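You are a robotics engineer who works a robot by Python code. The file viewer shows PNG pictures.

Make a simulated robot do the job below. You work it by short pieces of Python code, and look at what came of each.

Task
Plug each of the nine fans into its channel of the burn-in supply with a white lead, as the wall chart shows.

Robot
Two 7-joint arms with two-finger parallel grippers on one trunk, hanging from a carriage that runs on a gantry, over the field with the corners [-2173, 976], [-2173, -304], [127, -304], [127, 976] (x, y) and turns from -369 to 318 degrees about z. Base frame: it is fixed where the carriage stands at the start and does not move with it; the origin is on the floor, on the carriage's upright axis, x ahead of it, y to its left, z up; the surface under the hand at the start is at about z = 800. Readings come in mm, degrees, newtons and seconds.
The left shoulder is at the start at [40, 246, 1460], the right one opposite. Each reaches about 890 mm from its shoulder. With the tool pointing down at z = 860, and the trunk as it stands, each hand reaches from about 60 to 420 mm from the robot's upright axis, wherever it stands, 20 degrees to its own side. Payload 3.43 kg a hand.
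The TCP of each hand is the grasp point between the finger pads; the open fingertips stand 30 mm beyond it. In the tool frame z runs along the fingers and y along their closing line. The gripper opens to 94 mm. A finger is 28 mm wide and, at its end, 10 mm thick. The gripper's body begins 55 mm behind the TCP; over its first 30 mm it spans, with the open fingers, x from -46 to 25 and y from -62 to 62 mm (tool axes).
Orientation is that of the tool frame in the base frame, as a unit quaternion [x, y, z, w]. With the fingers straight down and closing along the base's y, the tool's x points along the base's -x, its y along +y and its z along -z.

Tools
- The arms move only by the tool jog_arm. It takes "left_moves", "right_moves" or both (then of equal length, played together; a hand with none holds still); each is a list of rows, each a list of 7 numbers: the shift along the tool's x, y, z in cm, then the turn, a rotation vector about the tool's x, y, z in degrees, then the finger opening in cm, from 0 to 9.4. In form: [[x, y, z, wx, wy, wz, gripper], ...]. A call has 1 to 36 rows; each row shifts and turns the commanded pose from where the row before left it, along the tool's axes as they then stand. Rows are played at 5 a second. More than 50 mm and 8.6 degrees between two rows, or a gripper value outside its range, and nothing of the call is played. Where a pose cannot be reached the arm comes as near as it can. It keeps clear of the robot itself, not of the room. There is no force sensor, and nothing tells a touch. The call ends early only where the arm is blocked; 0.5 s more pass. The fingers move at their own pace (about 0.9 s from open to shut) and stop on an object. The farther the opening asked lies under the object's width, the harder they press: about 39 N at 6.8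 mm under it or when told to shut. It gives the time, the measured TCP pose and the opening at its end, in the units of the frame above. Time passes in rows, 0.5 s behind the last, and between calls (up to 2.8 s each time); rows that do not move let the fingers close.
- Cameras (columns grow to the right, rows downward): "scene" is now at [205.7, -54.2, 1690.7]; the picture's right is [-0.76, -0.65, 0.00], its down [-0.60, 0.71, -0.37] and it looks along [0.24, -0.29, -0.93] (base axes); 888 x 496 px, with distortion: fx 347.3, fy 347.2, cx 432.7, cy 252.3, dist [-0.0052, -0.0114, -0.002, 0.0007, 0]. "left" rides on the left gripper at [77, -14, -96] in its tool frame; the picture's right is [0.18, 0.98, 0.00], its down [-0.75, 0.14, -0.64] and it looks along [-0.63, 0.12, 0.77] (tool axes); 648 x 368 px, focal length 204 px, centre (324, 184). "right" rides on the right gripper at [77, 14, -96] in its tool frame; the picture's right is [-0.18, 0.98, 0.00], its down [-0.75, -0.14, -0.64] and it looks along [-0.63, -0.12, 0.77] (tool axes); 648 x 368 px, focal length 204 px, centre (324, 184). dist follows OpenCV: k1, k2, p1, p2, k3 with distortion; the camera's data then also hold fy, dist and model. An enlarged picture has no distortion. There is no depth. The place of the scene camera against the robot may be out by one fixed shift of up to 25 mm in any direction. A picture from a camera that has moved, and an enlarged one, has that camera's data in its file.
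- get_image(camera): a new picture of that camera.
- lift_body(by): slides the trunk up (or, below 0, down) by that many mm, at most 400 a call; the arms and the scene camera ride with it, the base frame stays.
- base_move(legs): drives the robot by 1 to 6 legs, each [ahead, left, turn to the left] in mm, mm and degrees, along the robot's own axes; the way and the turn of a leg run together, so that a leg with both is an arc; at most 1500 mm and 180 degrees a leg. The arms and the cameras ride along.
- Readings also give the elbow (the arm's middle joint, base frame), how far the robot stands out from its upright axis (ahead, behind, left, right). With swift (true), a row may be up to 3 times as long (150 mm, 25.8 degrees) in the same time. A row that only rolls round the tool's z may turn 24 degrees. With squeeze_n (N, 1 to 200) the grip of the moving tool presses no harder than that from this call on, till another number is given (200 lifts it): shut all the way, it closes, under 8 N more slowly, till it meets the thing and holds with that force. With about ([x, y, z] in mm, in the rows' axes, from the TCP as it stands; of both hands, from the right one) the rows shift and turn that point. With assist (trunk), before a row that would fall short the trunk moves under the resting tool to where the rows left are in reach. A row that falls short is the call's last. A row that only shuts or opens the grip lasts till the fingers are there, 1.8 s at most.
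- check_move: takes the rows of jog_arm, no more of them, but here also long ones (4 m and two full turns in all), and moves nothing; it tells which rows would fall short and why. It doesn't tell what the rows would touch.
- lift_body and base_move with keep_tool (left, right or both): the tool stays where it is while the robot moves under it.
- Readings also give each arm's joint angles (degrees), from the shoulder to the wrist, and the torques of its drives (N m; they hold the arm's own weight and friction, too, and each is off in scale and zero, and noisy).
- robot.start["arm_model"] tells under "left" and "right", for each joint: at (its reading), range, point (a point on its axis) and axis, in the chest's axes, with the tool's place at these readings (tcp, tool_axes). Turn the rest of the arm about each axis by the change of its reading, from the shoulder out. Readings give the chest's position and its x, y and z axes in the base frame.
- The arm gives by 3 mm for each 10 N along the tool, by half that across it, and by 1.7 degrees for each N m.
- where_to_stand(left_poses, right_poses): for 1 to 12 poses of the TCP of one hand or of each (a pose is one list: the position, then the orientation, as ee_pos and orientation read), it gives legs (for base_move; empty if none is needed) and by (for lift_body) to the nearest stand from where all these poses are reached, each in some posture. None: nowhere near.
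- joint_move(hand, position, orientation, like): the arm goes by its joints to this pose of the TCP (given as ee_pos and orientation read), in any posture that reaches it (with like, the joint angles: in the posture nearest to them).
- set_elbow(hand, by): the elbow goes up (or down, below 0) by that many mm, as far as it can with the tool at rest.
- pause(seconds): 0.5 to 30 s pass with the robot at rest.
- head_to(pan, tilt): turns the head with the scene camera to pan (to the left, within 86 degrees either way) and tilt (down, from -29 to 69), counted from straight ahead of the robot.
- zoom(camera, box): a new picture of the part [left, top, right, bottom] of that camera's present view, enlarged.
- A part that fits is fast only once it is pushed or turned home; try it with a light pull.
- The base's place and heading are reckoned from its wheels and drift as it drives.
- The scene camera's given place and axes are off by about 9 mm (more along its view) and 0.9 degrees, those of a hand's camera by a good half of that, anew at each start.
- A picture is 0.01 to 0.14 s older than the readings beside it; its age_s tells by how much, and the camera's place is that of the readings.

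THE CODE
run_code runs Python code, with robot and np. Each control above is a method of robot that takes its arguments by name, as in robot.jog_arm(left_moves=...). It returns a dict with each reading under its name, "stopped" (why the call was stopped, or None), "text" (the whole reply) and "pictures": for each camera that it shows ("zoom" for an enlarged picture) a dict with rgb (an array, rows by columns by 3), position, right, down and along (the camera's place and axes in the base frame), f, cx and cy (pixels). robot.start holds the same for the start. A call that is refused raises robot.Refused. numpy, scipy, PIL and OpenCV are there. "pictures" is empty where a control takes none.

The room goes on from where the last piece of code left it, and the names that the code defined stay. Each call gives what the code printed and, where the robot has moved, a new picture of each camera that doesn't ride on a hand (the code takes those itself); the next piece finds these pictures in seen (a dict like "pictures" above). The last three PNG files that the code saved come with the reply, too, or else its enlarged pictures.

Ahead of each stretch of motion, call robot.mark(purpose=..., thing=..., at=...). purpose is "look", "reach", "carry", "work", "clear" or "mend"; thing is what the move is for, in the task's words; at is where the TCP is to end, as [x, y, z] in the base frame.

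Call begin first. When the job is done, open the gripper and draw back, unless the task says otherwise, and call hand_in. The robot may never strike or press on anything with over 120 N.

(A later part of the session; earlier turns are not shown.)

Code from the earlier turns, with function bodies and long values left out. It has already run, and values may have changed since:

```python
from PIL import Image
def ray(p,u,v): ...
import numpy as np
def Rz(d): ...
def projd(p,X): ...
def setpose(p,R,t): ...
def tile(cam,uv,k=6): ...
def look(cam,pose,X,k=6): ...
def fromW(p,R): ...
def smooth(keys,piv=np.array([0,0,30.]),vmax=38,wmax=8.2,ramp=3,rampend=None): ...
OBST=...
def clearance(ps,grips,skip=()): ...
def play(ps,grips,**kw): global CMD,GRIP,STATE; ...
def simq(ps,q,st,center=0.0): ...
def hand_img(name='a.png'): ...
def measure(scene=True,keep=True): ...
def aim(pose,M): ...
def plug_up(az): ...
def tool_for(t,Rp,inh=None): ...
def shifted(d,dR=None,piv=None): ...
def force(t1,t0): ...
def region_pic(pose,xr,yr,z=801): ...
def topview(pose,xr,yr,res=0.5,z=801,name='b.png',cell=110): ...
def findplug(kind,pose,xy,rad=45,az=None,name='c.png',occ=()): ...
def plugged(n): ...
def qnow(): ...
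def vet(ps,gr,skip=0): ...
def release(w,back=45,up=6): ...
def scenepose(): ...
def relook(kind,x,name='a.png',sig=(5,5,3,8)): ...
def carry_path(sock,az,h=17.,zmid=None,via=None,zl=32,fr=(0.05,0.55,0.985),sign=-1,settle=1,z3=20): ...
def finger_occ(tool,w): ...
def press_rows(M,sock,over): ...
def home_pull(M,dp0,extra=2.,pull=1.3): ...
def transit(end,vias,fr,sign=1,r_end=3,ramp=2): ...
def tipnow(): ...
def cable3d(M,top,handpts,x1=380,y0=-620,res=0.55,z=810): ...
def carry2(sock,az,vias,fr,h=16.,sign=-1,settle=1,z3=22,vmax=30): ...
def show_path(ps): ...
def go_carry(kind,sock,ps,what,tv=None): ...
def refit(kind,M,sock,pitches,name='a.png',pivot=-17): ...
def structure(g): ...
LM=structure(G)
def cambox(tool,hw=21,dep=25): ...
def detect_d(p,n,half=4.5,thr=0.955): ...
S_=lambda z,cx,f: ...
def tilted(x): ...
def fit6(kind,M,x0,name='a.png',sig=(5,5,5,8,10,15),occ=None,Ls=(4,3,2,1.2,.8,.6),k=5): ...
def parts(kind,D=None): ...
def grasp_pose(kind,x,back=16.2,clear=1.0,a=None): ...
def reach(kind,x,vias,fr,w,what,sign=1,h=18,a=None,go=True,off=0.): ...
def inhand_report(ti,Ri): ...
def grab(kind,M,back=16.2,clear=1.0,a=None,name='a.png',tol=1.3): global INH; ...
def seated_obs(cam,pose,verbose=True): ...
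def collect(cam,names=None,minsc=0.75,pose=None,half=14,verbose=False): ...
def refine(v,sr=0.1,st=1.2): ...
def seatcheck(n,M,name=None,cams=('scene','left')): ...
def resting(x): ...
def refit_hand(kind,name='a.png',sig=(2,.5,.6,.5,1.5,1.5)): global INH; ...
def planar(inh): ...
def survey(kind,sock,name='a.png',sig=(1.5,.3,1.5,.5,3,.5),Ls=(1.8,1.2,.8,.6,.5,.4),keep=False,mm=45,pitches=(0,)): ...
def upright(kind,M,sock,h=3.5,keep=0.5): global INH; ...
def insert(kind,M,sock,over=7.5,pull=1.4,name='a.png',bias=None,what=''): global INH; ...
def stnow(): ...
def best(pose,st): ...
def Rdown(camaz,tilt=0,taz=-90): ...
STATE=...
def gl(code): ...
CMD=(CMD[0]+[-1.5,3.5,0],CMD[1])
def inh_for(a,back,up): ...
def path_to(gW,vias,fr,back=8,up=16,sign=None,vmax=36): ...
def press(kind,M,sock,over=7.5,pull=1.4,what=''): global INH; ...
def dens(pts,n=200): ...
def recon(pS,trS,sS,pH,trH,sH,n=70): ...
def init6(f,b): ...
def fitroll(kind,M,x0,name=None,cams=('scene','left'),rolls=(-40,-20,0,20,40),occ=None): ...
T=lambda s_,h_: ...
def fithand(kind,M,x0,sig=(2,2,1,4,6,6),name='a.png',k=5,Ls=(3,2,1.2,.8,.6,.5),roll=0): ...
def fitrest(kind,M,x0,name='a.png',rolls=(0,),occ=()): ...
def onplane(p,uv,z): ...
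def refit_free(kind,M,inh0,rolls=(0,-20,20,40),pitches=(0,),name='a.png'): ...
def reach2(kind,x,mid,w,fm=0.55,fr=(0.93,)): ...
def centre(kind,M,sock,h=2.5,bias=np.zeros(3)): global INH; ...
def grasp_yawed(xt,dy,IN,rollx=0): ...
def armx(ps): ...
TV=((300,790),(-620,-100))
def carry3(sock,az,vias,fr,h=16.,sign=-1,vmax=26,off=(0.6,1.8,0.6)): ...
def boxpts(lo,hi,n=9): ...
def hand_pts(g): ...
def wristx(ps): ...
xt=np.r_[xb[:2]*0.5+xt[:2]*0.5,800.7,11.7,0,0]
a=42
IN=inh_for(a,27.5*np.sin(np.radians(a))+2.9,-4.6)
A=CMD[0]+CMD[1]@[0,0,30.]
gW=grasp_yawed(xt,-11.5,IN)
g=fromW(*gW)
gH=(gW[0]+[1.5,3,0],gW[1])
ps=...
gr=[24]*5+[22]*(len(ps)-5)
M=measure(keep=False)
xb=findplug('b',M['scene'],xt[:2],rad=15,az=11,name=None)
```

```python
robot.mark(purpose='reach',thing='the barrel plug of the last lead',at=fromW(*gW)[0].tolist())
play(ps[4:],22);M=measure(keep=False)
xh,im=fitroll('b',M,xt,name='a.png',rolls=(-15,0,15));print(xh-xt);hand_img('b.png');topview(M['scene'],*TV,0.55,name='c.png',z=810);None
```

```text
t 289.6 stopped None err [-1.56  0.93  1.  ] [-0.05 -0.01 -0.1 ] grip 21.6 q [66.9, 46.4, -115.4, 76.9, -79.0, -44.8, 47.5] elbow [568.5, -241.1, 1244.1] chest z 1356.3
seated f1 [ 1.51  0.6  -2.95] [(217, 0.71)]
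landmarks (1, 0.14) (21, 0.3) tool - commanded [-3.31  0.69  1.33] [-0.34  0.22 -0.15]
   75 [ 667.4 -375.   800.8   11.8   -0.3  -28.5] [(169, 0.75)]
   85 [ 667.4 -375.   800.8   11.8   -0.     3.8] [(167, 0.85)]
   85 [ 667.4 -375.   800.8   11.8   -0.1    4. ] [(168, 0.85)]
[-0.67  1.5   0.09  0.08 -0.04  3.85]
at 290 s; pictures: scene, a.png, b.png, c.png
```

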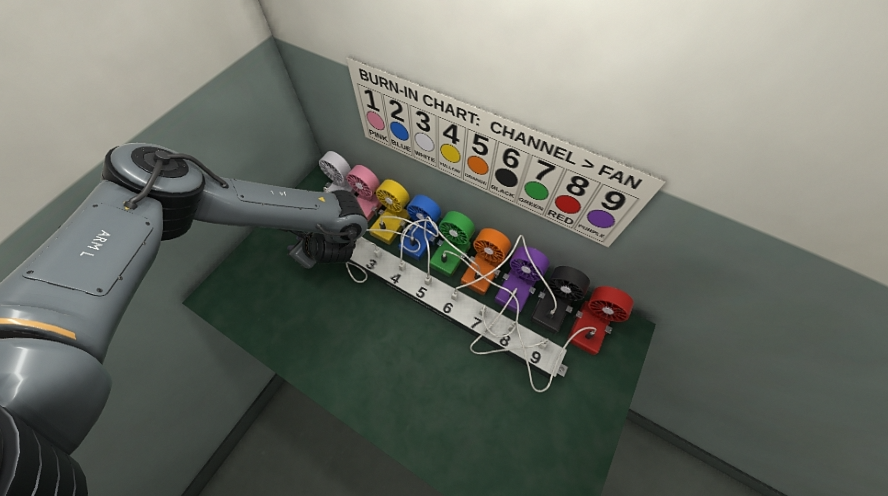

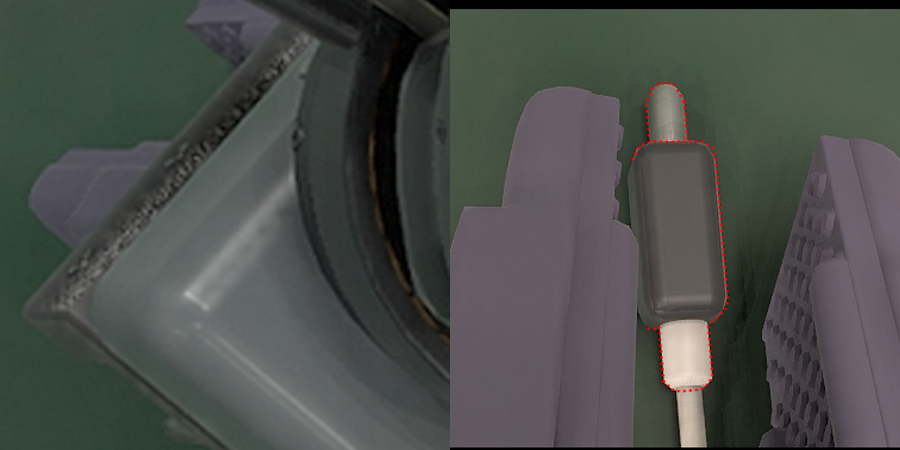

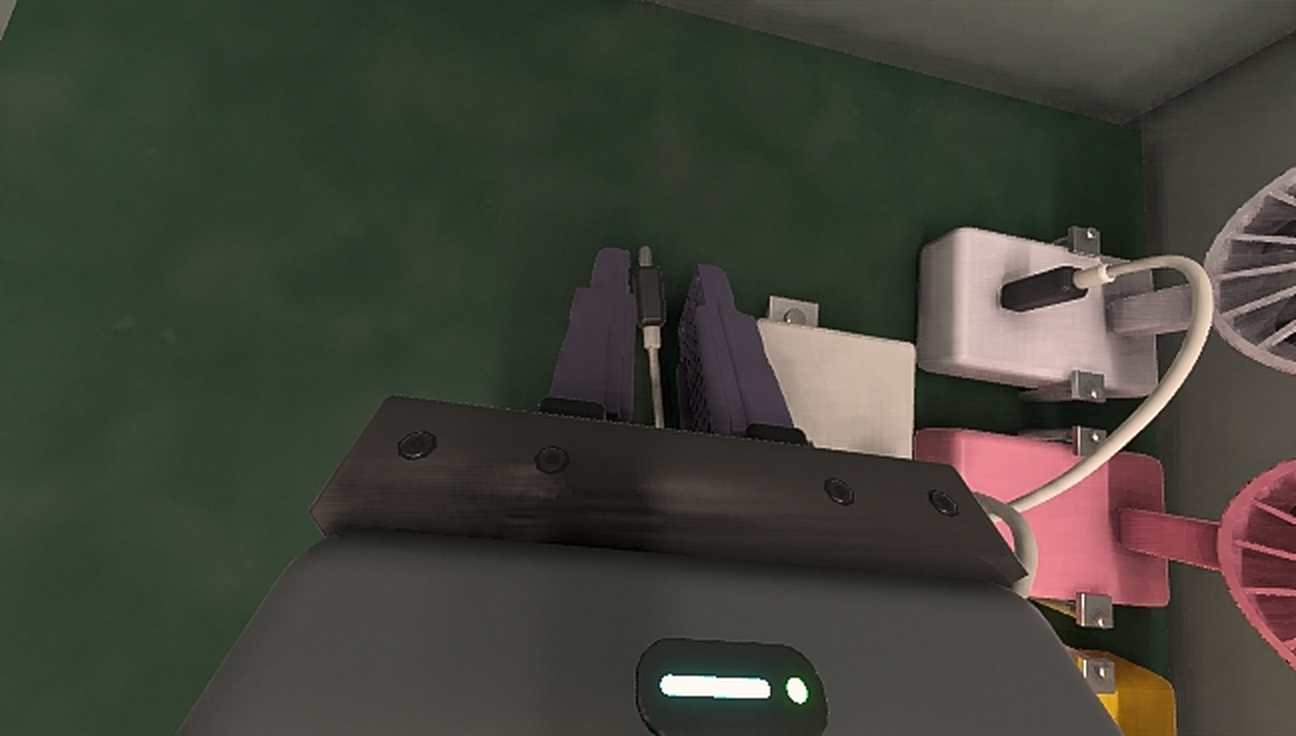

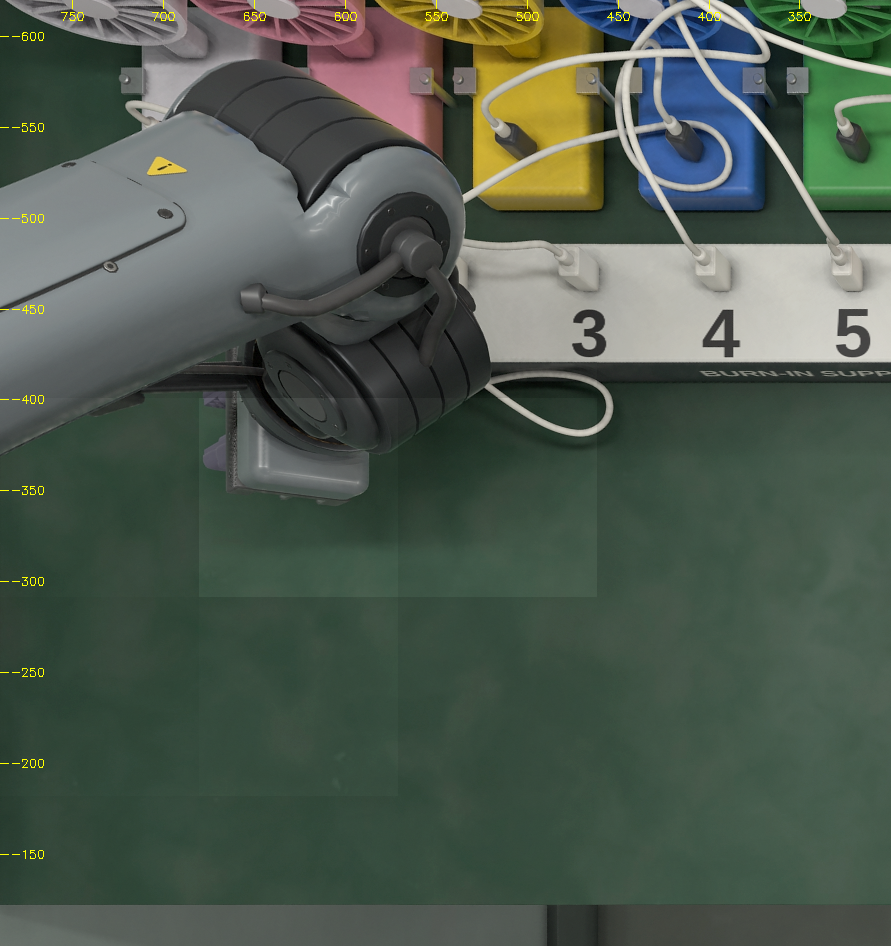

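```python
x1=np.r_[xh[:3],xh[3],0,0];gW=grasp_yawed(x1,-11.5,IN);tg=aim((gW[0]+[0,0.3,0.6],gW[1]),M)
ps=smooth([CMD,tg],vmax=10,ramp=1,rampend=2)
if vet(ps,22):
    play(ps,22);M=measure(scene=False,keep=False)
    x2,inh=fithand('b',M,x1,sig=(2,2,1.2,3,1,3));hand_img('b.png')
    print('to go',grasp_yawed(np.r_[x2[:4],0,0],-11.5,IN)[0]-M['tool'][0])
```

```text
3 rows; every row is in reach {'finger': (0.6, 'table', 2), 'body': (8.2, 'supply', 2), 'cam': (82.9, 'plug_c1', 2)}
t 290.5 stopped None err [-2.56  0.75  1.99] [-0.03 -0.19 -0.29] grip 21.5 q [64.5, 44.2, -116.0, 71.4, -74.7, -44.3, 44.0] elbow [557.1, -241.2, 1230.6] chest z 1356.4
seated f1 [ 1.2   0.99 -1.01] [(308, 0.64)]
landmarks (1, 0.12) None tool - commanded [-4.65  0.61  1.53] [-0.34  0.04 -0.37]
fit [ 667.22 -374.32  801.08   11.74   -0.08    2.23] [0.21 0.08 0.5  0.2  0.78 1.74] [(189, 0.83)] moved [-0.15  0.68  0.29 -0.05 -0.08  2.23]
finger corner in plug axes (along, across, up) [-22.42   0.2   -4.02] pitch 41.9
to go [ 1.19  0.49 -0.51]
at 291 s; pictures: scene, a.png, b.png
```

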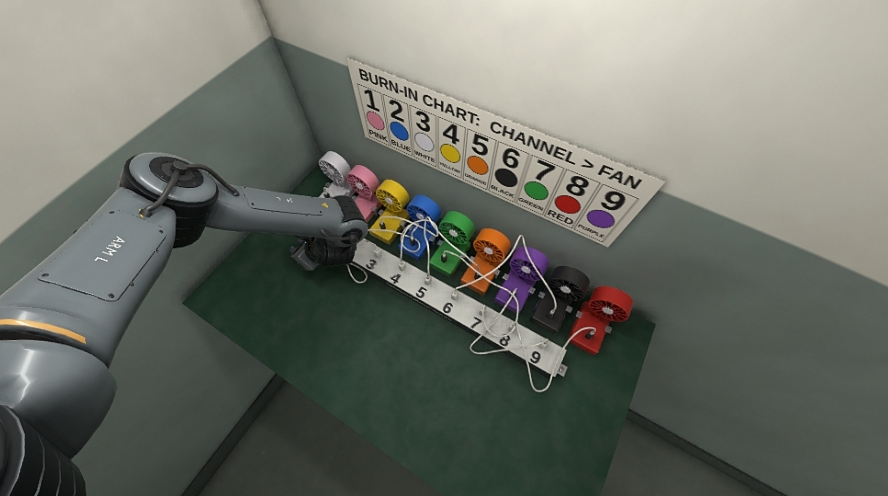

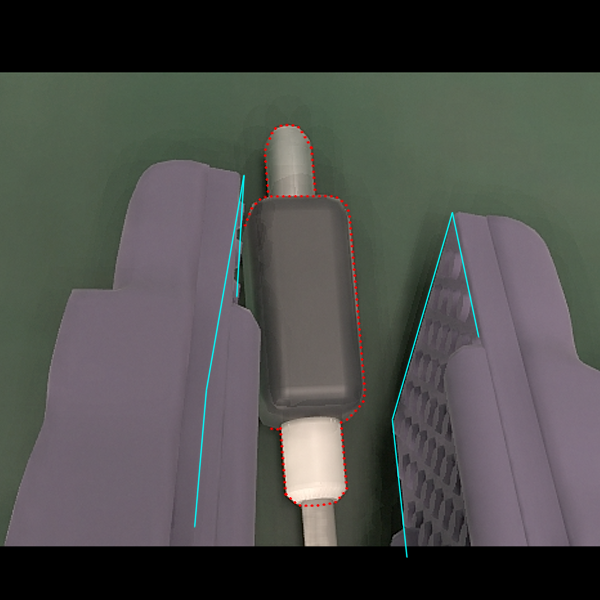

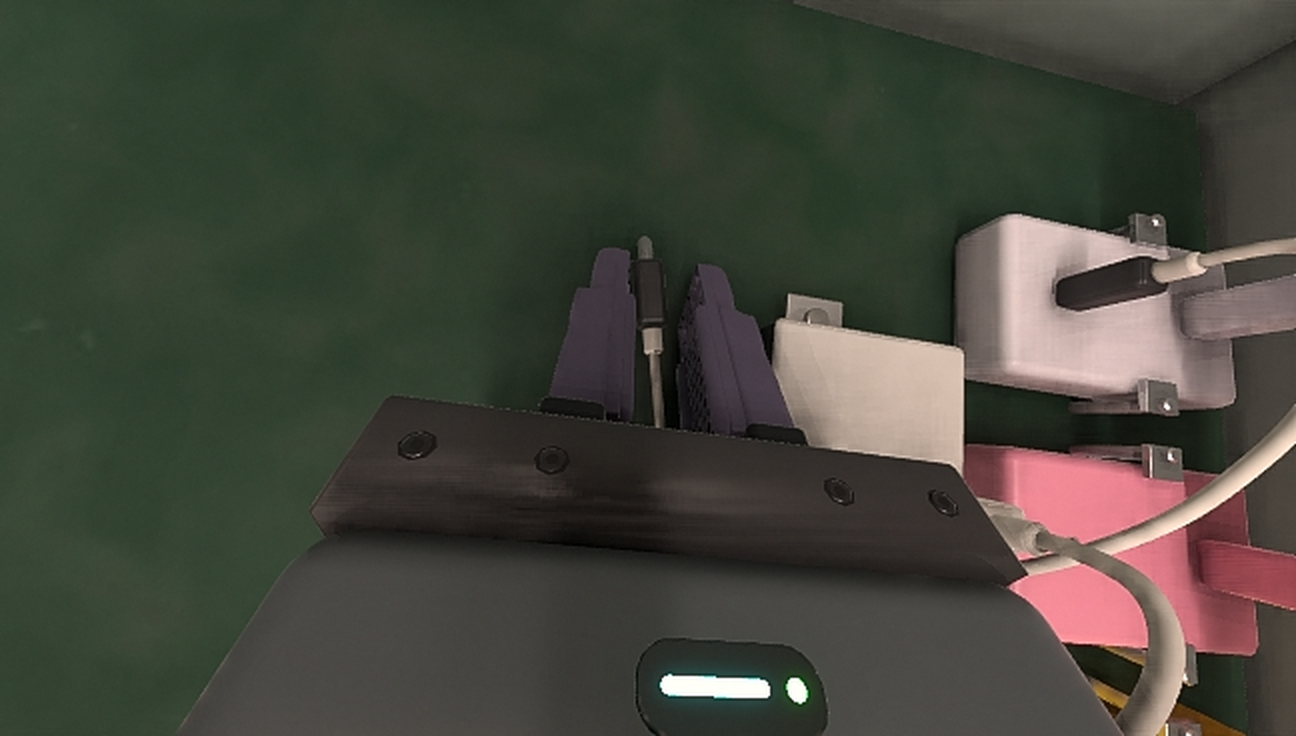

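```python
tg=shifted([1.4,0.3,-0.7]);play([tg,tg],[22,0])
INH=IN;refit_hand('b');hand_img('b.png')
```

```text
t 291.4 stopped None err [-2.46 -1.85  3.79] [-0.32 -0.3   0.08] grip 11.0 q [64.4, 44.1, -115.8, 71.0, -74.6, -44.1, 44.1] elbow [559.2, -244.1, 1231.7] chest z 1356.3
seated f1 [ 1.34  1.29 -0.97] [(304, 0.63)]
landmarks (1, 0.09) None tool - commanded [-5.22 -1.71  2.28] [-0.58 -0.04 -0.01]
in hand [ 2.57 -0.56  0.23  0.06 -0.22 -0.75] [(94, 0.83)] [ 6.07  0.56 44.51]
finger corner in plug axes (along, across, up) [-23.9    0.25  -4.74] pitch 42.2
at 291 s; pictures: scene, a.png, b.png
```

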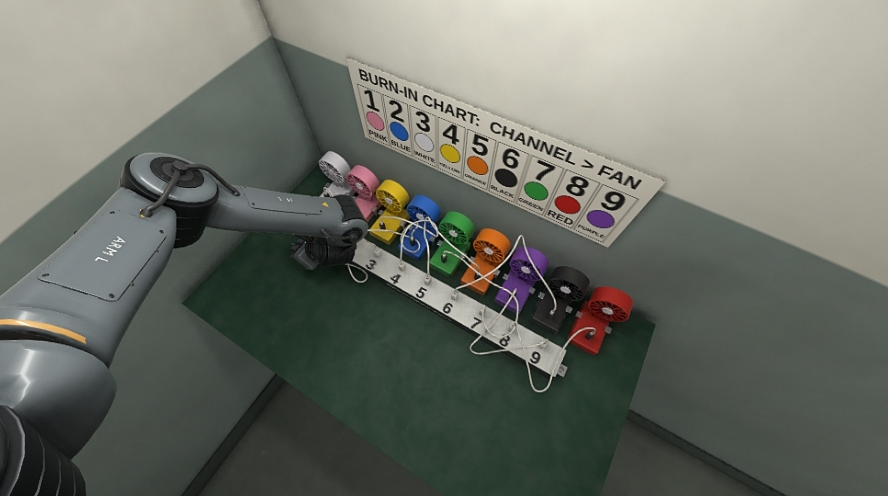

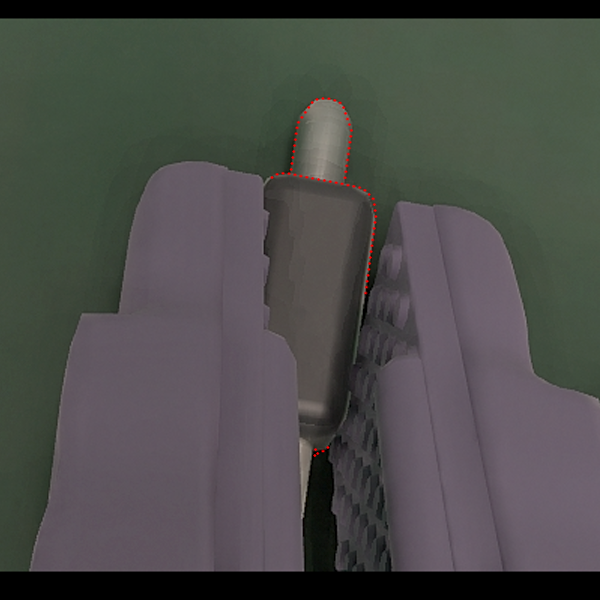

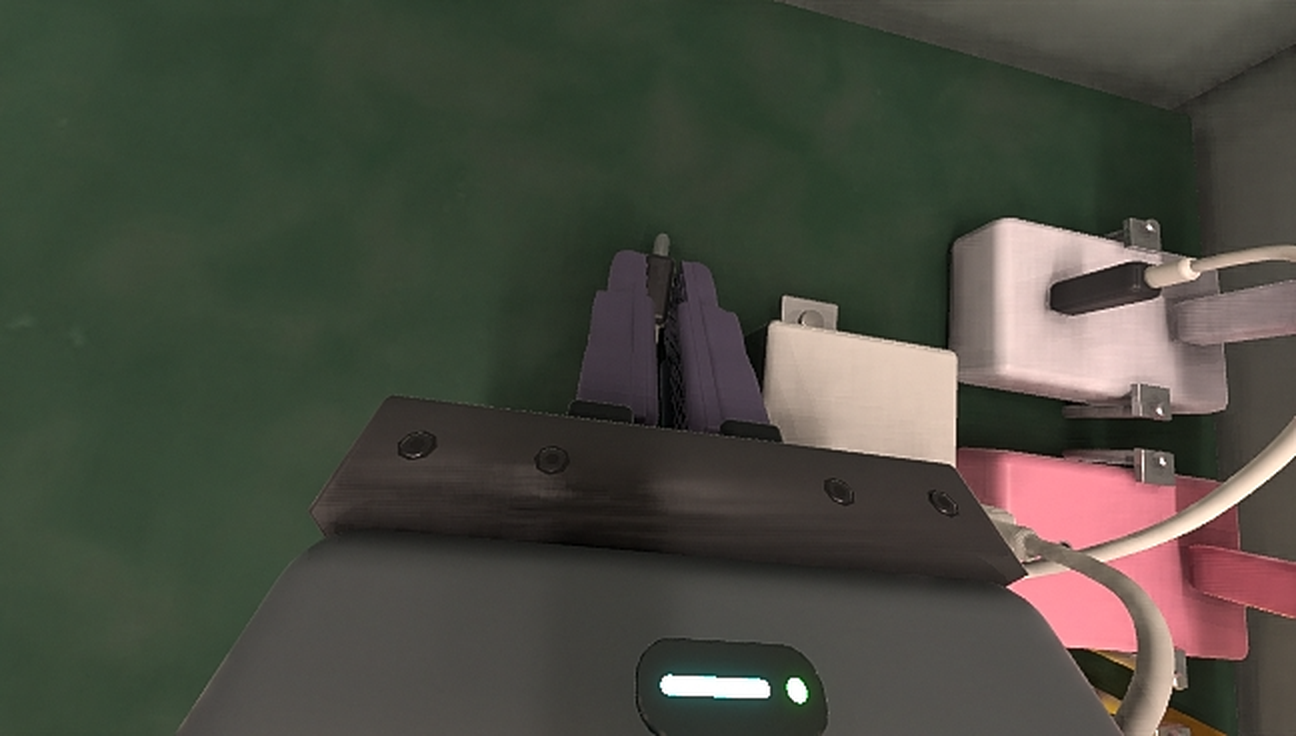

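```python
INH=planar(INH)
for az in (-70,-76):
    ps=carry3('f2',az,[lambda A,B:A+[-4,4,36],[640,-385,888],[592,-408,922],[562,-455,902],[570,-494,864]],(0.1,0.42,0.78,0.97,0.995),h=17,sign=0,vmax=28,off=(1.8,1.2,0.6))
    vet(ps,11,skip=1);show_path(ps)
    print(simq(ps,np.array(STATE['left_joint angles']),stnow(),0.0).round()[::3]);print(armx(ps))
    print(clearance([fromW(*tool_for(LM['f2'],plug_up(az)))],[11]),clearance([fromW(*tool_for(LM['f2'],plug_up(az)))],[20],skip=('base2',)))
```

```text
22 rows; every row is in reach {'finger': (6.6, 'plug_c1', 17), 'body': (26.6, 'plug_c1', 0), 'cam': (35.0, 'supply', 19)}
[[675, -376, 815], [673, -374, 836], [669, -374, 849], [664, -376, 860], [657, -378, 869], [650, -381, 878], [642, -384, 886], [635, -387, 893], [627, -390, 901], [619, -393, 908], [611, -397, 915], [602, -401, 920], [593, -407, 922], [582, -417, 920], [570, -433, 914], [562, -451, 905], [564, -470, 889], [568, -488, 869], [576, -509, 853], [584, -523, 845], [588, -530, 841], [588, -530, 841]]
[[  66.   47. -115.   75.  -75.  -44.   46.    0.]
 [  70.   60. -107.   89.  -75.  -40.   61.    0.]
 [  72.   70. -101.   98.  -69.  -36.   75.    0.]
 [  71.   78.  -98.  108.  -59.  -35.   89.    0.]
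 [  68.   85.  -98.  115.  -43.  -37.  102.    0.]
 [  62.   81. -101.  113.  -20.  -43.  113.    0.]
 [  59.   70. -102.   96.  -10.  -38.  114.    0.]
 [  59.   67. -102.   90.  -10.  -35.  114.    0.]]
[578. 599. 614. 625. 635. 644. 652. 659. 665. 670. 674. 677. 679. 679. 677. 674. 668. 660. 651. 645. 641. 641.]
{'finger': (4.8, 'plug_c1', 0), 'body': (12.0, 'plug_c2', 0), 'cam': (19.9, 'supply', 0)} {'finger': (3.0, 'plug_c1', 0), 'body': (12.0, 'plug_c2', 0), 'cam': (19.9, 'supply', 0)}
21 rows; every row is in reach {'finger': (7.2, 'plug_c1', 16), 'body': (28.6, 'plug_c1', 0), 'cam': (39.2, 'plug_c2', 19)}
[[675, -376, 815], [672, -374, 838], [668, -375, 850], [663, -376, 861], [655, -379, 871], [647, -382, 880], [640, -385, 888], [632, -388, 896], [623, -391, 905], [614, -395, 912], [605, -400, 918], [596, -405, 922], [586, -414, 921], [572, -430, 915], [563, -448, 906], [563, -468, 890], [568, -487, 870], [576, -508, 854], [583, -523, 845], [588, -530, 841], [588, -530, 841]]
[[  66.   47. -115.   75.  -75.  -44.   46.    0.]
 [  71.   61. -107.   90.  -74.  -39.   60.    0.]
 [  72.   72. -101.  100.  -67.  -35.   73.    0.]
 [  71.   81.  -98.  109.  -55.  -32.   86.    0.]
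 [  67.   87.  -99.  115.  -35.  -34.   98.    0.]
 [  61.   79. -103.  108.  -11.  -37.  106.    0.]
 [  59.   69. -103.   92.   -7.  -31.  108.    0.]]
[579. 602. 617. 629. 640. 649. 657. 664. 670. 675. 678. 680. 681. 679. 677. 672. 664. 656. 649. 646. 646.]
{'finger': (4.5, 'plug_c1', 0), 'body': (12.0, 'plug_c2', 0), 'cam': (25.7, 'supply', 0)} {'finger': (4.0, 'plug_c1', 0), 'body': (12.0, 'plug_c2', 0), 'cam': (25.7, 'supply', 0)}
at 291 s; pictures: scene
```

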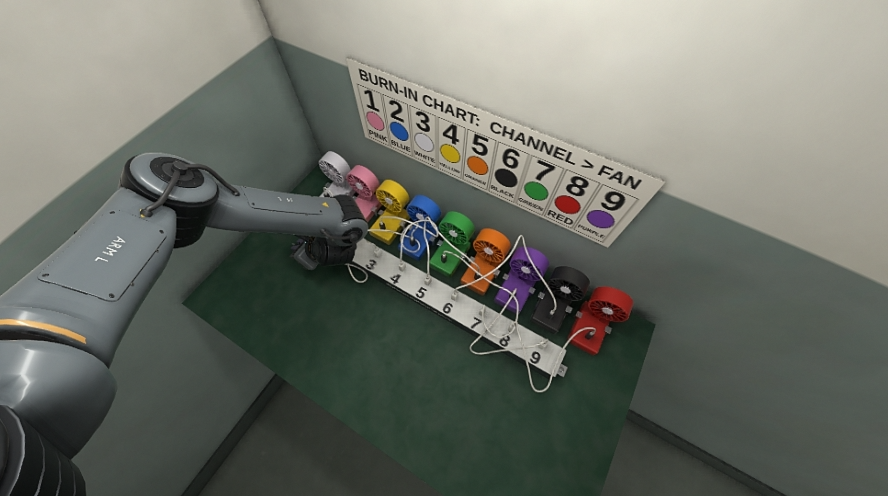

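```python
ps=carry3('f2',-70,[lambda A,B:A+[-4,4,36],[640,-385,888],[592,-408,922],[560,-455,903],[568,-494,865]],(0.1,0.42,0.78,0.97,0.995),h=16,sign=0,vmax=28,off=(1.8,1.2,0.6))
if vet(ps,11,skip=1):
    M=go_carry('b','f2',ps,'the barrel plug of channel 1 to the pink fan')
```

```text
22 rows; every row is in reach {'finger': (7.6, 'plug_c1', 17), 'body': (26.8, 'plug_c1', 0), 'cam': (34.1, 'supply', 19)}
t 296.2 stopped None err [-0.37 -0.93  1.72] [0.04 0.02 0.16] grip 11.0 q [59.7, 66.5, -103.4, 89.8, -9.9, -35.2, 114.6] elbow [642.7, -151.3, 1269.5] chest z 1357.0
seated f3 [-2.06 -0.17 -1.61] [(205, 0.37)]
seated f1 [ 1.48  2.48 -0.65] [(165, 0.3)]
seated c2 [0.38 2.24 2.18] [(173, 0.62)]
seated c1 [ 0.92  2.95 -0.13] [(198, 0.48)]
landmarks (2, 0.31) (25, 0.33) tool - commanded [-1.99 -1.84 -1.7 ] [0.02 0.04 0.  ]
fit [-0.19 -0.14  0.29 -0.06 -0.03 -0.4 ] [0.29 0.14 0.59 0.49 0.76 0.36] [(90, 0.42), (17, 0.71)]
tip - socket [-0.08 -0.26  5.52] face - socket [-0.13 -0.29 15.07] axis [  0.33   0.18 -57.3 ] width dir [-53.82 -19.66  -0.38]
at 296 s; pictures: scene, a.png, b.png, c.png
```

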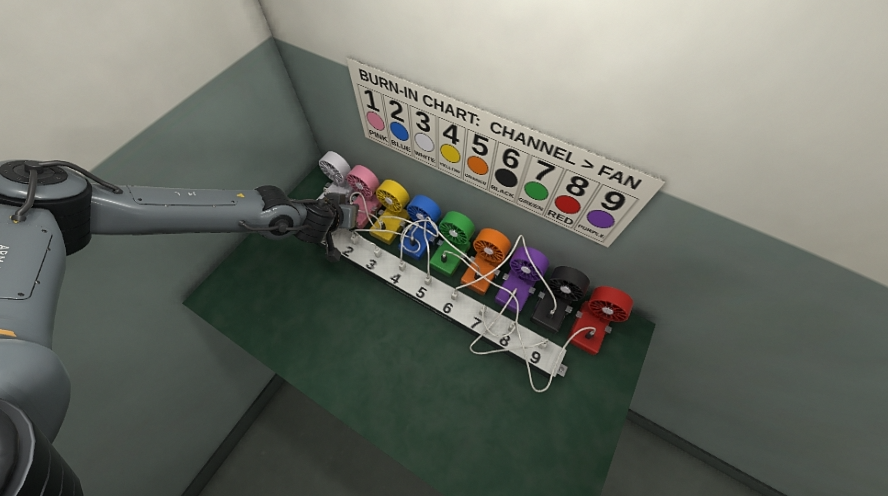

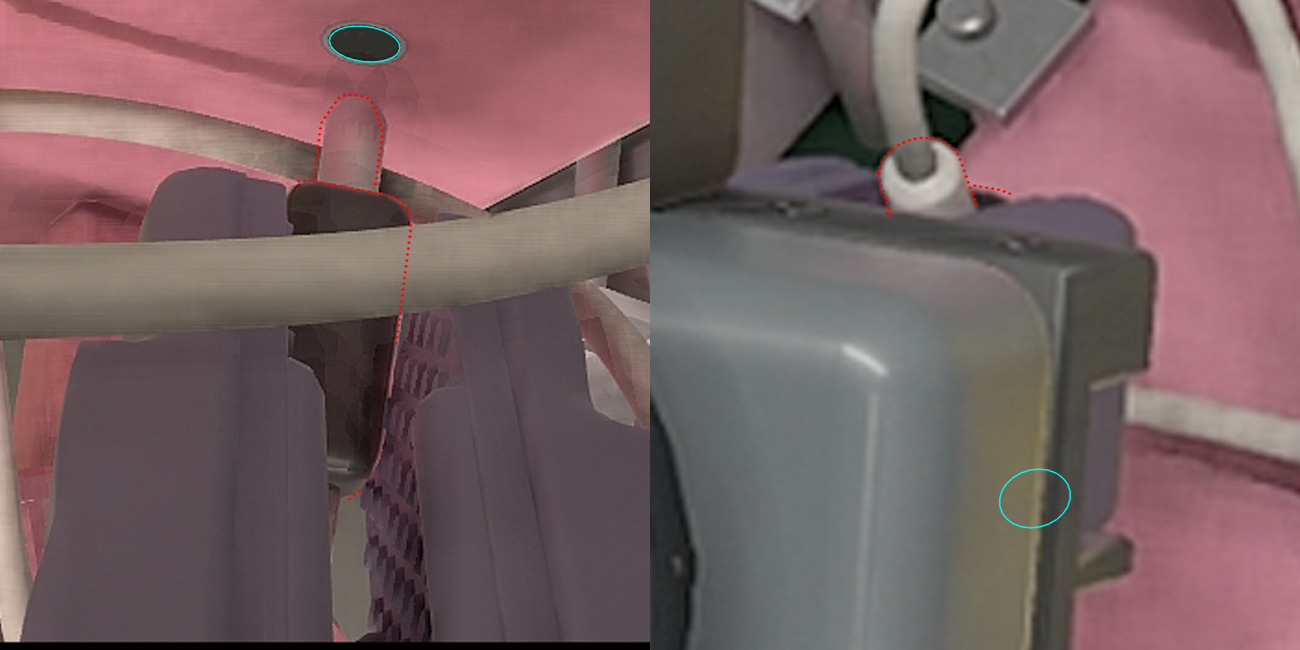

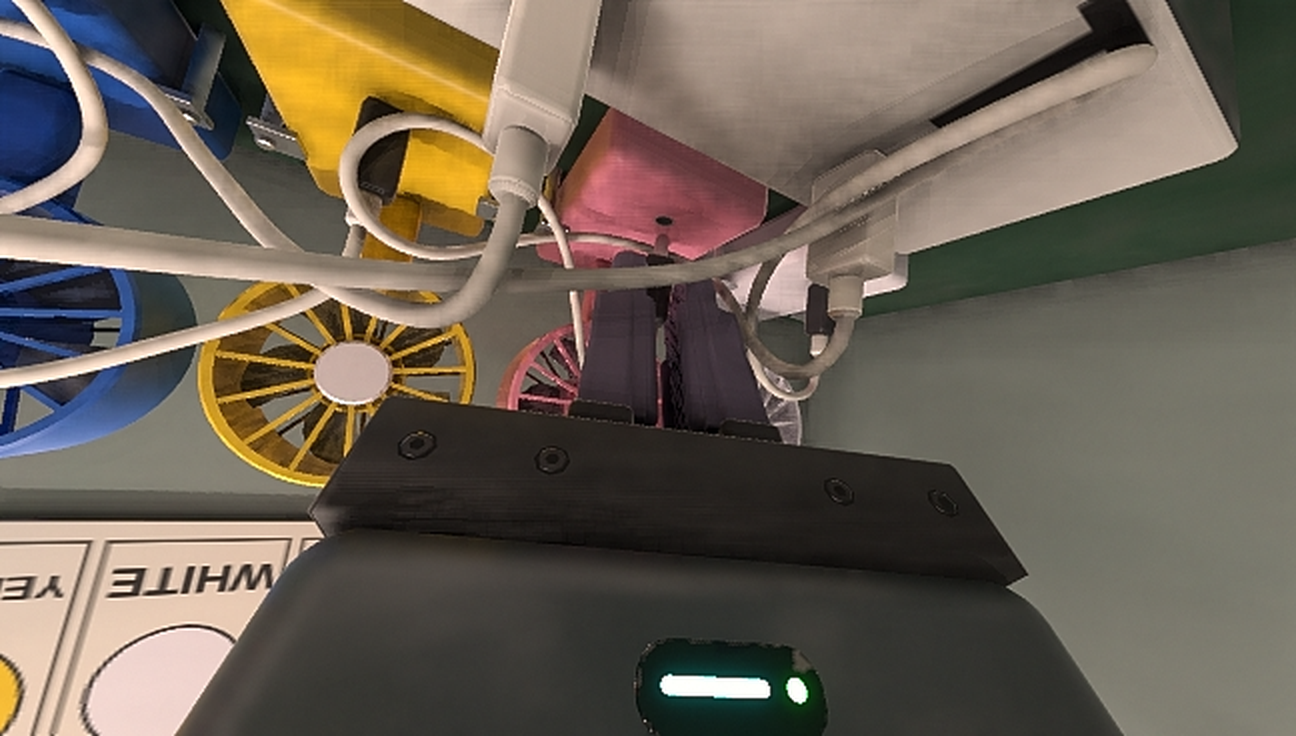

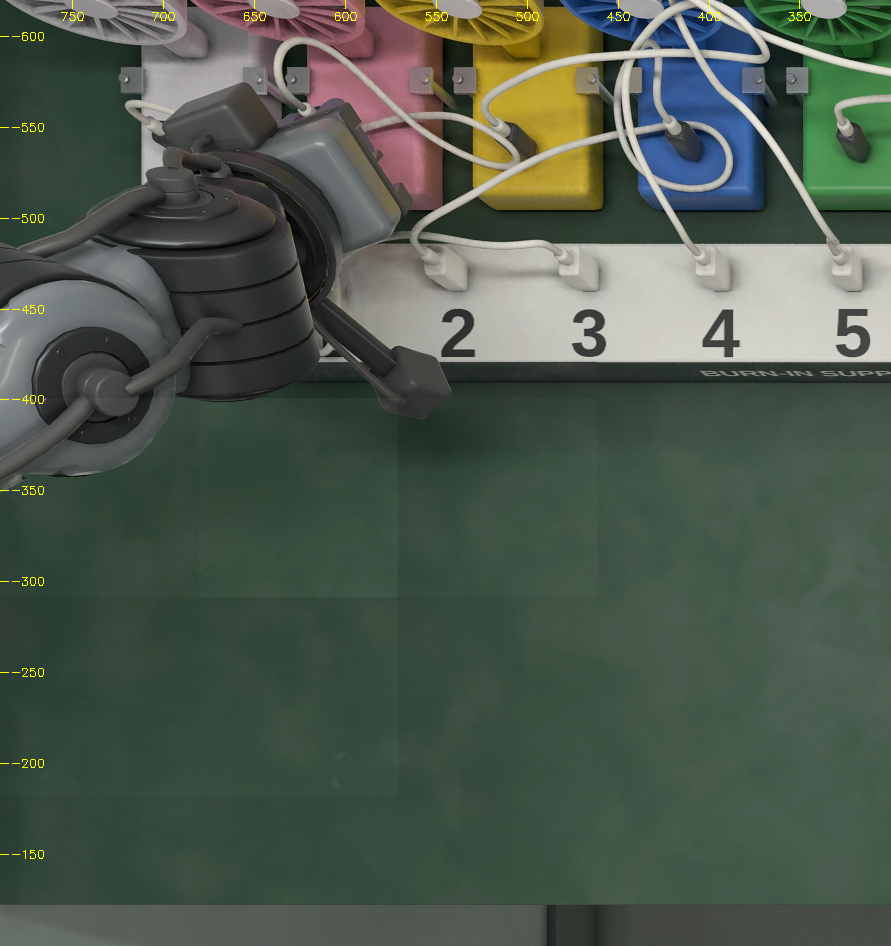

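```python
pH=look('left',M['left'],LM['f2']+[-18,0,10],2.6);pS=look('scene',M['scene'],LM['f2']+[-20,0,8],6)
Image.fromarray(pH['rgb']).resize((pH['rgb'].shape[1]*2,pH['rgb'].shape[0]*2),Image.LANCZOS).save('a.png')
Image.fromarray(pS['rgb']).save('b.png')
```

```text
at 296 s; pictures: a.png, b.png
```

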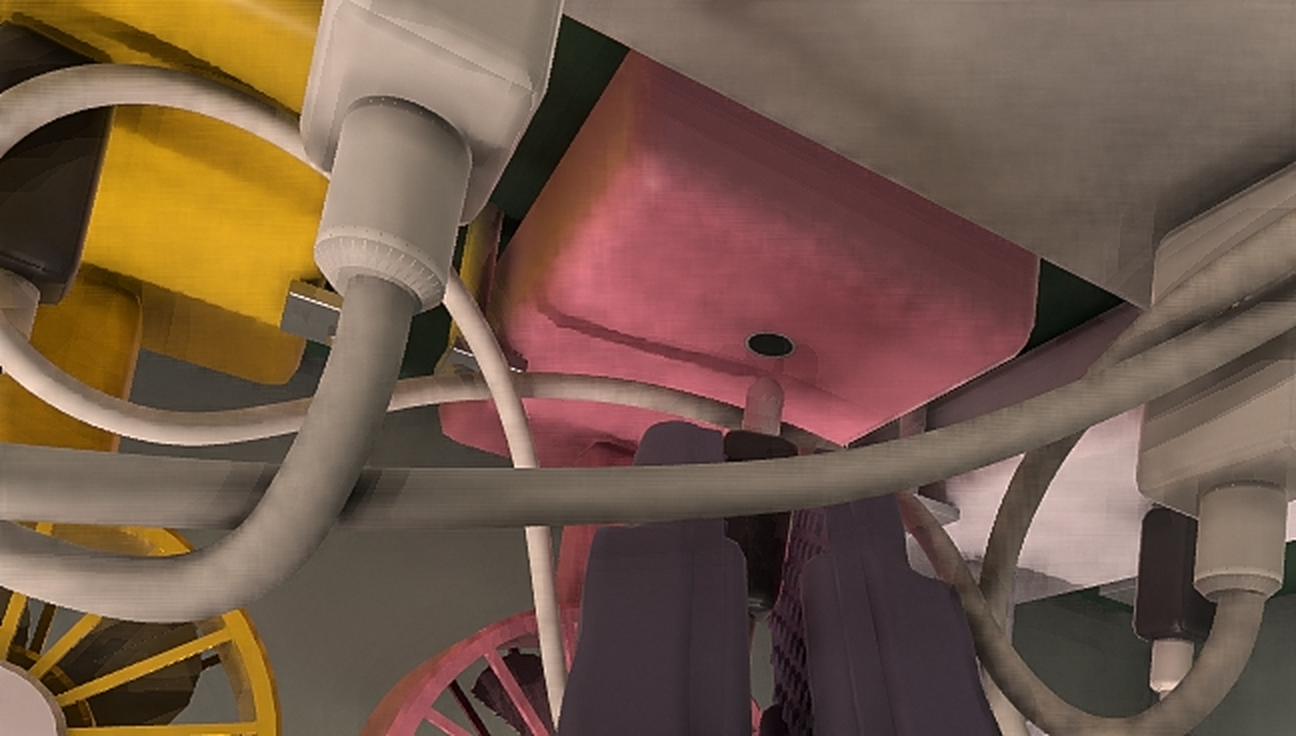

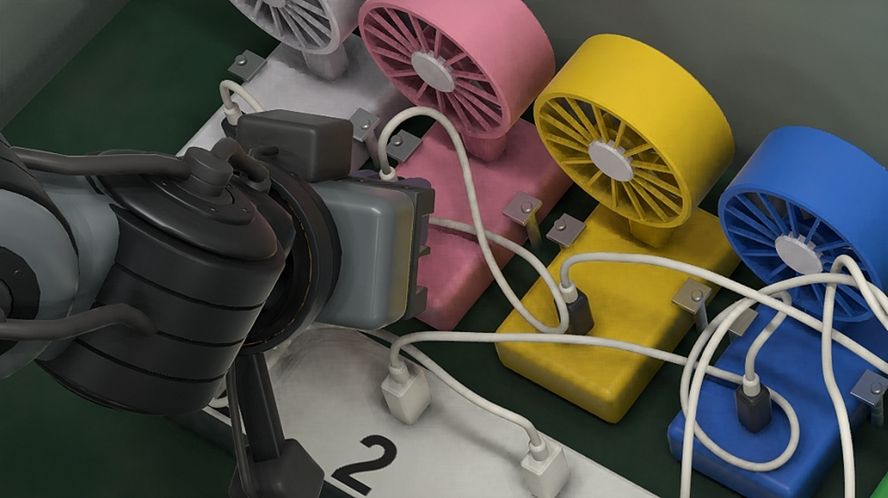

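```python
trS=[(431,221),(450,225),(470,230),(495,238),(518,250),(538,267)]
trH=[(830,447),(790,434),(735,415),(680,402),(620,390),(560,384),(500,384),(440,390),(390,399),(300,418),(200,428),(120,418),(50,385)]
X,E=recon(pS,trS,1,pH,trH,2,n=14);print(np.c_[X-LM['f2'],E].round(1))
for uv in [(735,415),(790,434),(830,447),(915,505),(960,580)]:
    o,d_=ray(pH,uv[0]/2,uv[1]/2)
    print(uv,[ (o+d_*((LM['f2'][1]+dy-o[1])/d_[1])-LM['f2']).round(1).tolist() for dy in (10,0,-4,-8,-12,-16)])
```

```text
[[ -7.4  -8.1   8.9   0.1]
 [-11.3  -9.4   8.7   0.1]
 [-15.3 -10.5   8.8   0.1]
 [-19.5 -11.4   9.2   0.1]
 [-24.  -12.   10.    0.2]
 [-28.7 -12.4  11.1   0. ]
 [-33.8 -12.4  13.    0.1]
 [-39.3 -11.9  15.4   0. ]
 [-45.5 -10.6  18.9   0. ]
 [-52.2  -8.6  23.4   0. ]
 [-59.   -6.2  28.    0.1]
 [-65.3  -3.8  31.9   0.2]
 [-71.   -1.6  34.7   0.1]
 [-76.    0.3  36.1   0.1]]
(735, 415) [[-9.0, 10.0, 17.1], [-4.2, 0.0, 12.1], [-2.3, -4.0, 10.1], [-0.4, -8.0, 8.2], [1.6, -12.0, 6.2], [3.5, -16.0, 4.2]]
(790, 434) [[-0.5, 10.0, 17.1], [5.0, 0.0, 12.1], [7.3, -4.0, 10.1], [9.5, -8.0, 8.1], [11.7, -12.0, 6.1], [13.9, -16.0, 4.1]]
(830, 447) [[6.0, 10.0, 16.9], [12.1, 0.0, 11.9], [14.5, -4.0, 9.9], [16.9, -8.0, 7.9], [19.3, -12.0, 5.9], [21.8, -16.0, 3.9]]
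(915, 505) [[21.3, 10.0, 21.0], [28.6, 0.0, 16.3], [31.6, -4.0, 14.5], [34.5, -8.0, 12.6], [37.4, -12.0, 10.8], [40.4, -16.0, 8.9]]
(960, 580) [[30.7, 10.0, 29.9], [38.8, 0.0, 26.0], [42.1, -4.0, 24.4], [45.3, -8.0, 22.8], [48.6, -12.0, 21.3], [51.8, -16.0, 19.7]]
at 296 s; pictures: none, as the robot has not moved
```

```python
INH=M['inh'];fw=Rz(-70)[:,0];d0=-(M['tip']-LM['f2']);d0[2]=0
ps=[shifted(d0+fw*s+[0,0,z]) for s,z in [(4,-1.8),(12,-2.7),(18,-2.8),(18,-2.8),(9,-2.6),(-0.4,-2.4),(-0.4,-2.4)]]
if vet(ps,11):
    robot.mark(purpose='mend',thing='push the lead out from under the barrel plug at the pink fan',at=ps[-1][0].tolist())
    play(ps,0);M=survey('b','f2',sig=(1,.3,1,.5,1,.5))
    pH=look('left',M['left'],LM['f2']+[-18,0,10],2.6);pS=look('scene',M['scene'],LM['f2']+[-20,0,8],6)
    Image.fromarray(pH['rgb']).resize((pH['rgb'].shape[1]*2,pH['rgb'].shape[0]*2),Image.LANCZOS).save('b.png')
    Image.fromarray(pS['rgb']).save('c.png')
```

```text
7 rows; every row is in reach {'finger': (11.5, 'head2', 2), 'body': (25.8, 'plug_c1', 3), 'cam': (20.3, 'plug_c2', 2)}
t 297.9 stopped None err [-3.21 -0.07 -0.28] [0.04 0.02 0.16] grip 11.0 q [58.6, 66.3, -102.7, 89.6, -9.3, -35.3, 114.1] elbow [640.2, -149.6, 1264.4] chest z 1357.0
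seated f3 [-1.06  0.66 -1.31] [(202, 0.6)]
seated f1 [ 0.47  2.13 -0.67] [(164, 0.34)]
seated c2 [-0.52  1.74  1.36] [(191, 0.49)]
seated c1 [0.18 2.41 0.38] [(195, 0.55)]
landmarks (2, 0.58) (25, 0.33) tool - commanded [-3.19  0.07 -1.73] [-0.08  0.24  0.21]
fit [ 0.12 -0.05 -0.26 -0.03 -0.48 -0.41] [0.25 0.11 0.51 0.49 0.67 0.36] [(91, 0.59), (18, 0.5)]
tip - socket [-1.21  2.19  2.96] face - socket [-1.27  2.08 12.51] axis [  0.35   0.67 -57.29] width dir [-53.74 -19.88  -0.56]
at 298 s; pictures: scene, a.png, b.png, c.png
```

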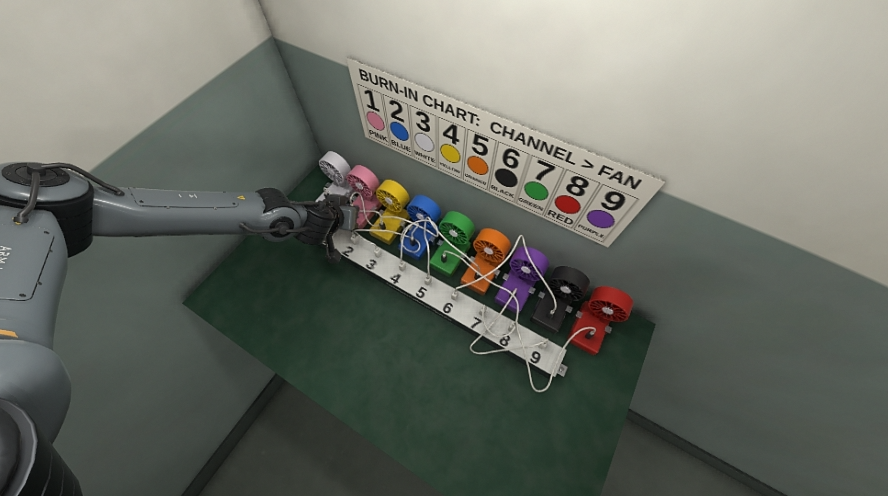

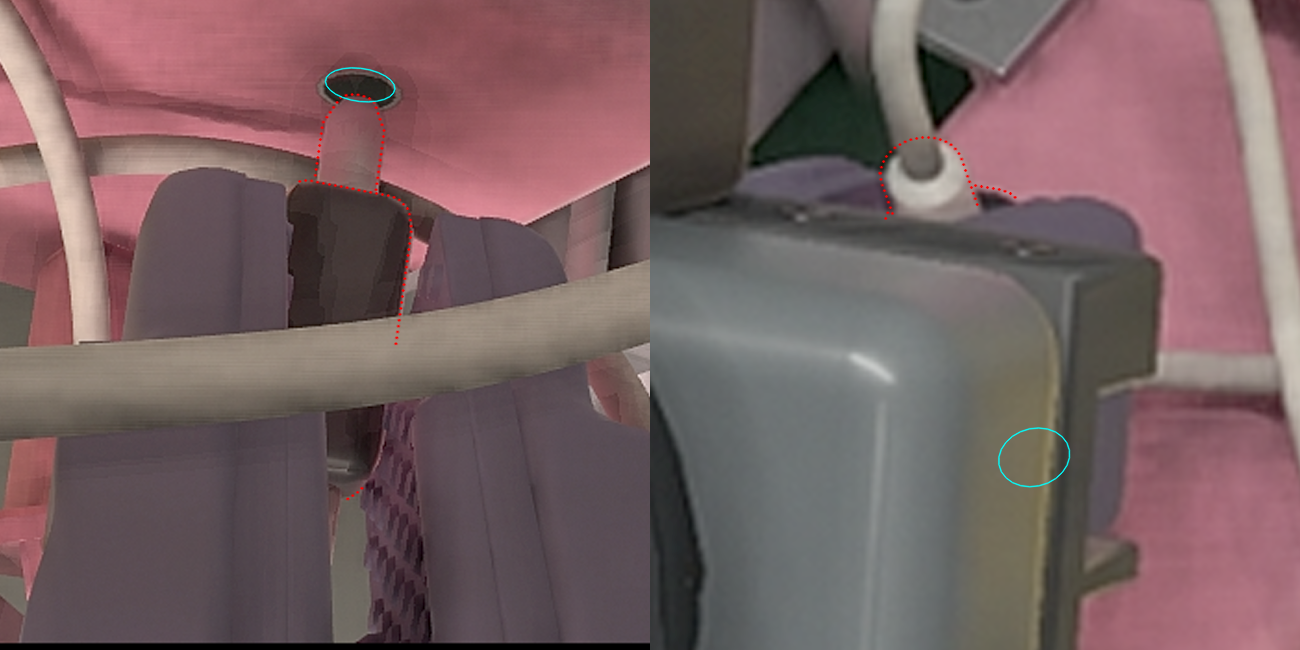

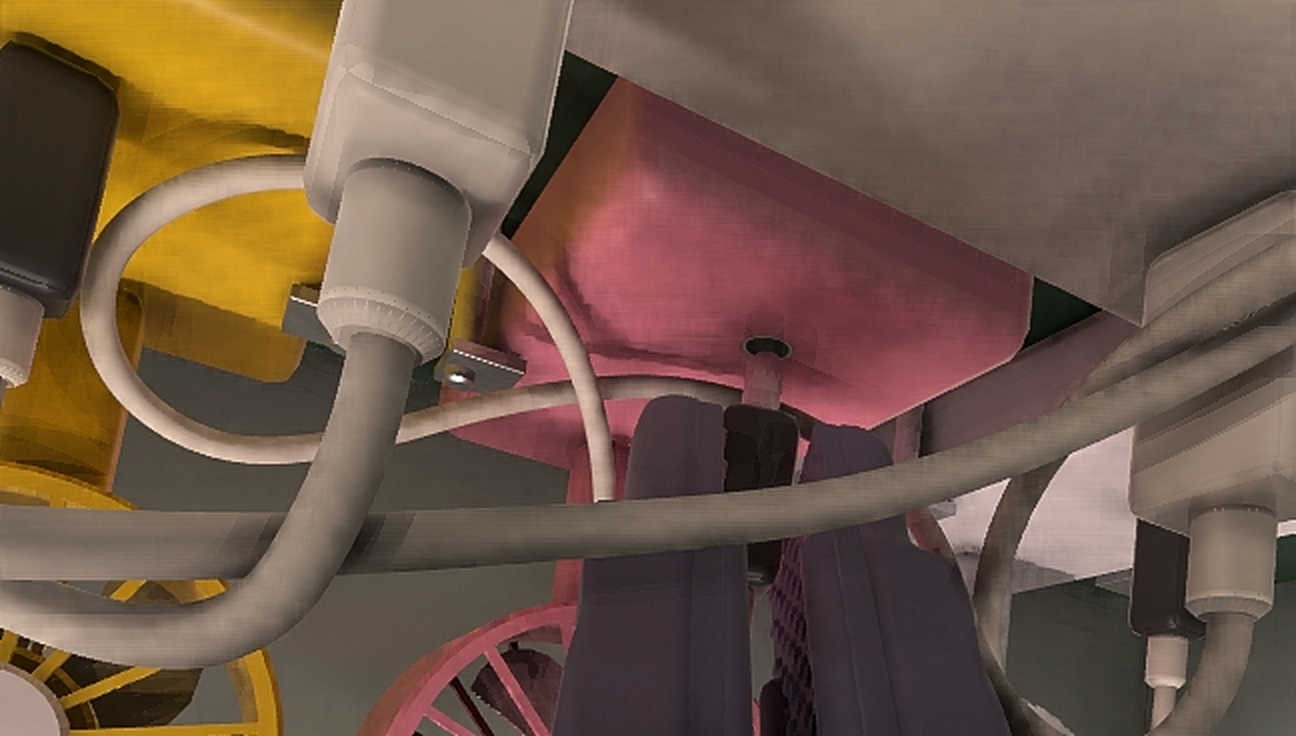

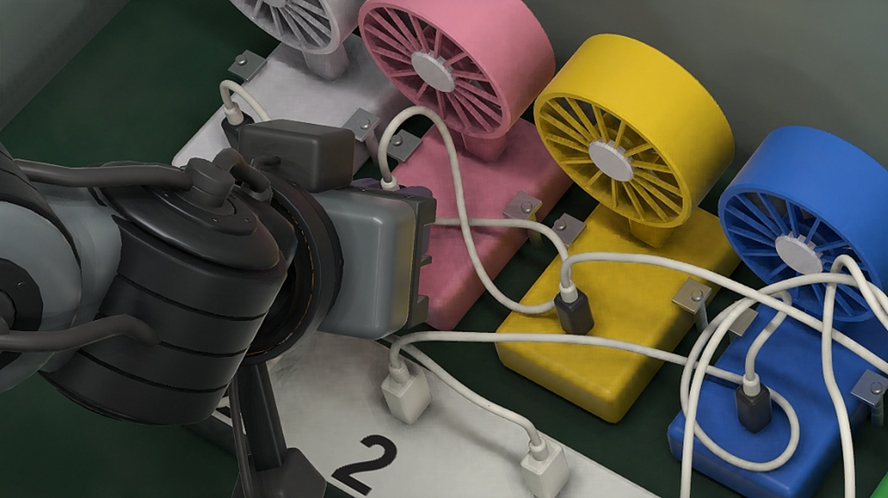

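```python
trS=[(436,222),(452,222),(475,222),(500,222),(525,224),(545,231)]
trH=[(812,432),(790,417),(738,397),(700,389),(660,385),(620,387),(560,394),(500,404),(440,418),(400,429),(320,448),(260,451),(180,431),(125,385)]
X,E=recon(pS,trS,1,pH,trH,2,n=14);print(np.c_[X-LM['f2'],(X-LM['f2'])@fw,E].round(1))
for uv in [(700,389),(738,397),(790,417),(812,432),(925,530)]:
    o,d_=ray(pH,uv[0]/2,uv[1]/2)
    print(uv,[ (o+d_*(((LM['f2']-o)@fw+s)/(d_@fw))-LM['f2']).round(1).tolist() for s in (2,4,6,8,10)])
print(M['left_n'],projd(pH,LM['f2'])*2)
```

```text
[[ -8.  -10.    6.    6.6   0.2]
 [-11.2 -11.8   6.2   7.3   0.1]
 [-14.9 -13.3   7.    7.4   0. ]
 [-18.9 -14.6   8.3   7.2   0.1]
 [-22.9 -15.8   9.7   7.    0. ]
 [-27.1 -16.9  11.5   6.6   0.1]
 [-31.3 -17.9  13.3   6.1   0.1]
 [-35.7 -18.8  15.5   5.4   0.1]
 [-40.3 -19.4  18.1   4.4   0. ]
 [-45.4 -19.5  21.3   2.8   0.1]
 [-50.5 -19.5  24.3   1.1   0.1]
 [-55.6 -19.2  27.3  -0.9   0.1]
 [-60.5 -18.9  29.4  -2.9   0. ]
 [-65.1 -18.5  30.7  -4.9   0. ]]
(700, 389) [[-7.6, -4.9, 7.9], [-6.8, -6.7, 7.0], [-6.0, -8.6, 6.1], [-5.2, -10.4, 5.2], [-4.4, -12.2, 4.3]]
(738, 397) [[-2.2, -2.9, 8.0], [-1.3, -4.7, 7.1], [-0.5, -6.6, 6.3], [0.4, -8.4, 5.4], [1.3, -10.2, 4.5]]
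(790, 417) [[5.4, -0.2, 9.6], [6.4, -1.9, 8.8], [7.4, -3.7, 7.9], [8.4, -5.5, 7.0], [9.3, -7.2, 6.2]]
(812, 432) [[8.8, 1.1, 11.3], [9.8, -0.7, 10.5], [10.8, -2.4, 9.6], [11.9, -4.2, 8.8], [12.9, -6.0, 7.9]]
(925, 530) [[26.5, 7.5, 23.3], [27.8, 5.9, 22.6], [29.1, 4.2, 21.9], [30.3, 2.5, 21.2], [31.6, 0.9, 20.6]]
(2, 0.58) [767.44 344.17]
at 298 s; pictures: none, as the robot has not moved
```

```python
full=setpose(robot.get_image(camera='left')['pictures']['left'],*M['left'])
uv0=projd(full,LM['f2']+[0,0,8]);print(uv0)
def avg_tile(uv,k,n=6):
    ts=[tile('left',uv,k) for _ in range(n)];t=dict(ts[0]);t['rgb']=np.mean([a['rgb'].astype(float) for a in ts],0);return setpose(t,*M['left'])
t1=avg_tile(uv0+[0,0],6);t2=avg_tile(uv0+[62,38],3.2)
for t,nm in((t1,'a.png'),(t2,'b.png')):
    im=(np.clip(t['rgb']/175,0,1)**0.85*255).astype(np.uint8);Image.fromarray(im).resize((1296,736),Image.LANCZOS).save(nm)
```

```text
[330.25 125.24]
at 298 s; pictures: a.png, b.png
```

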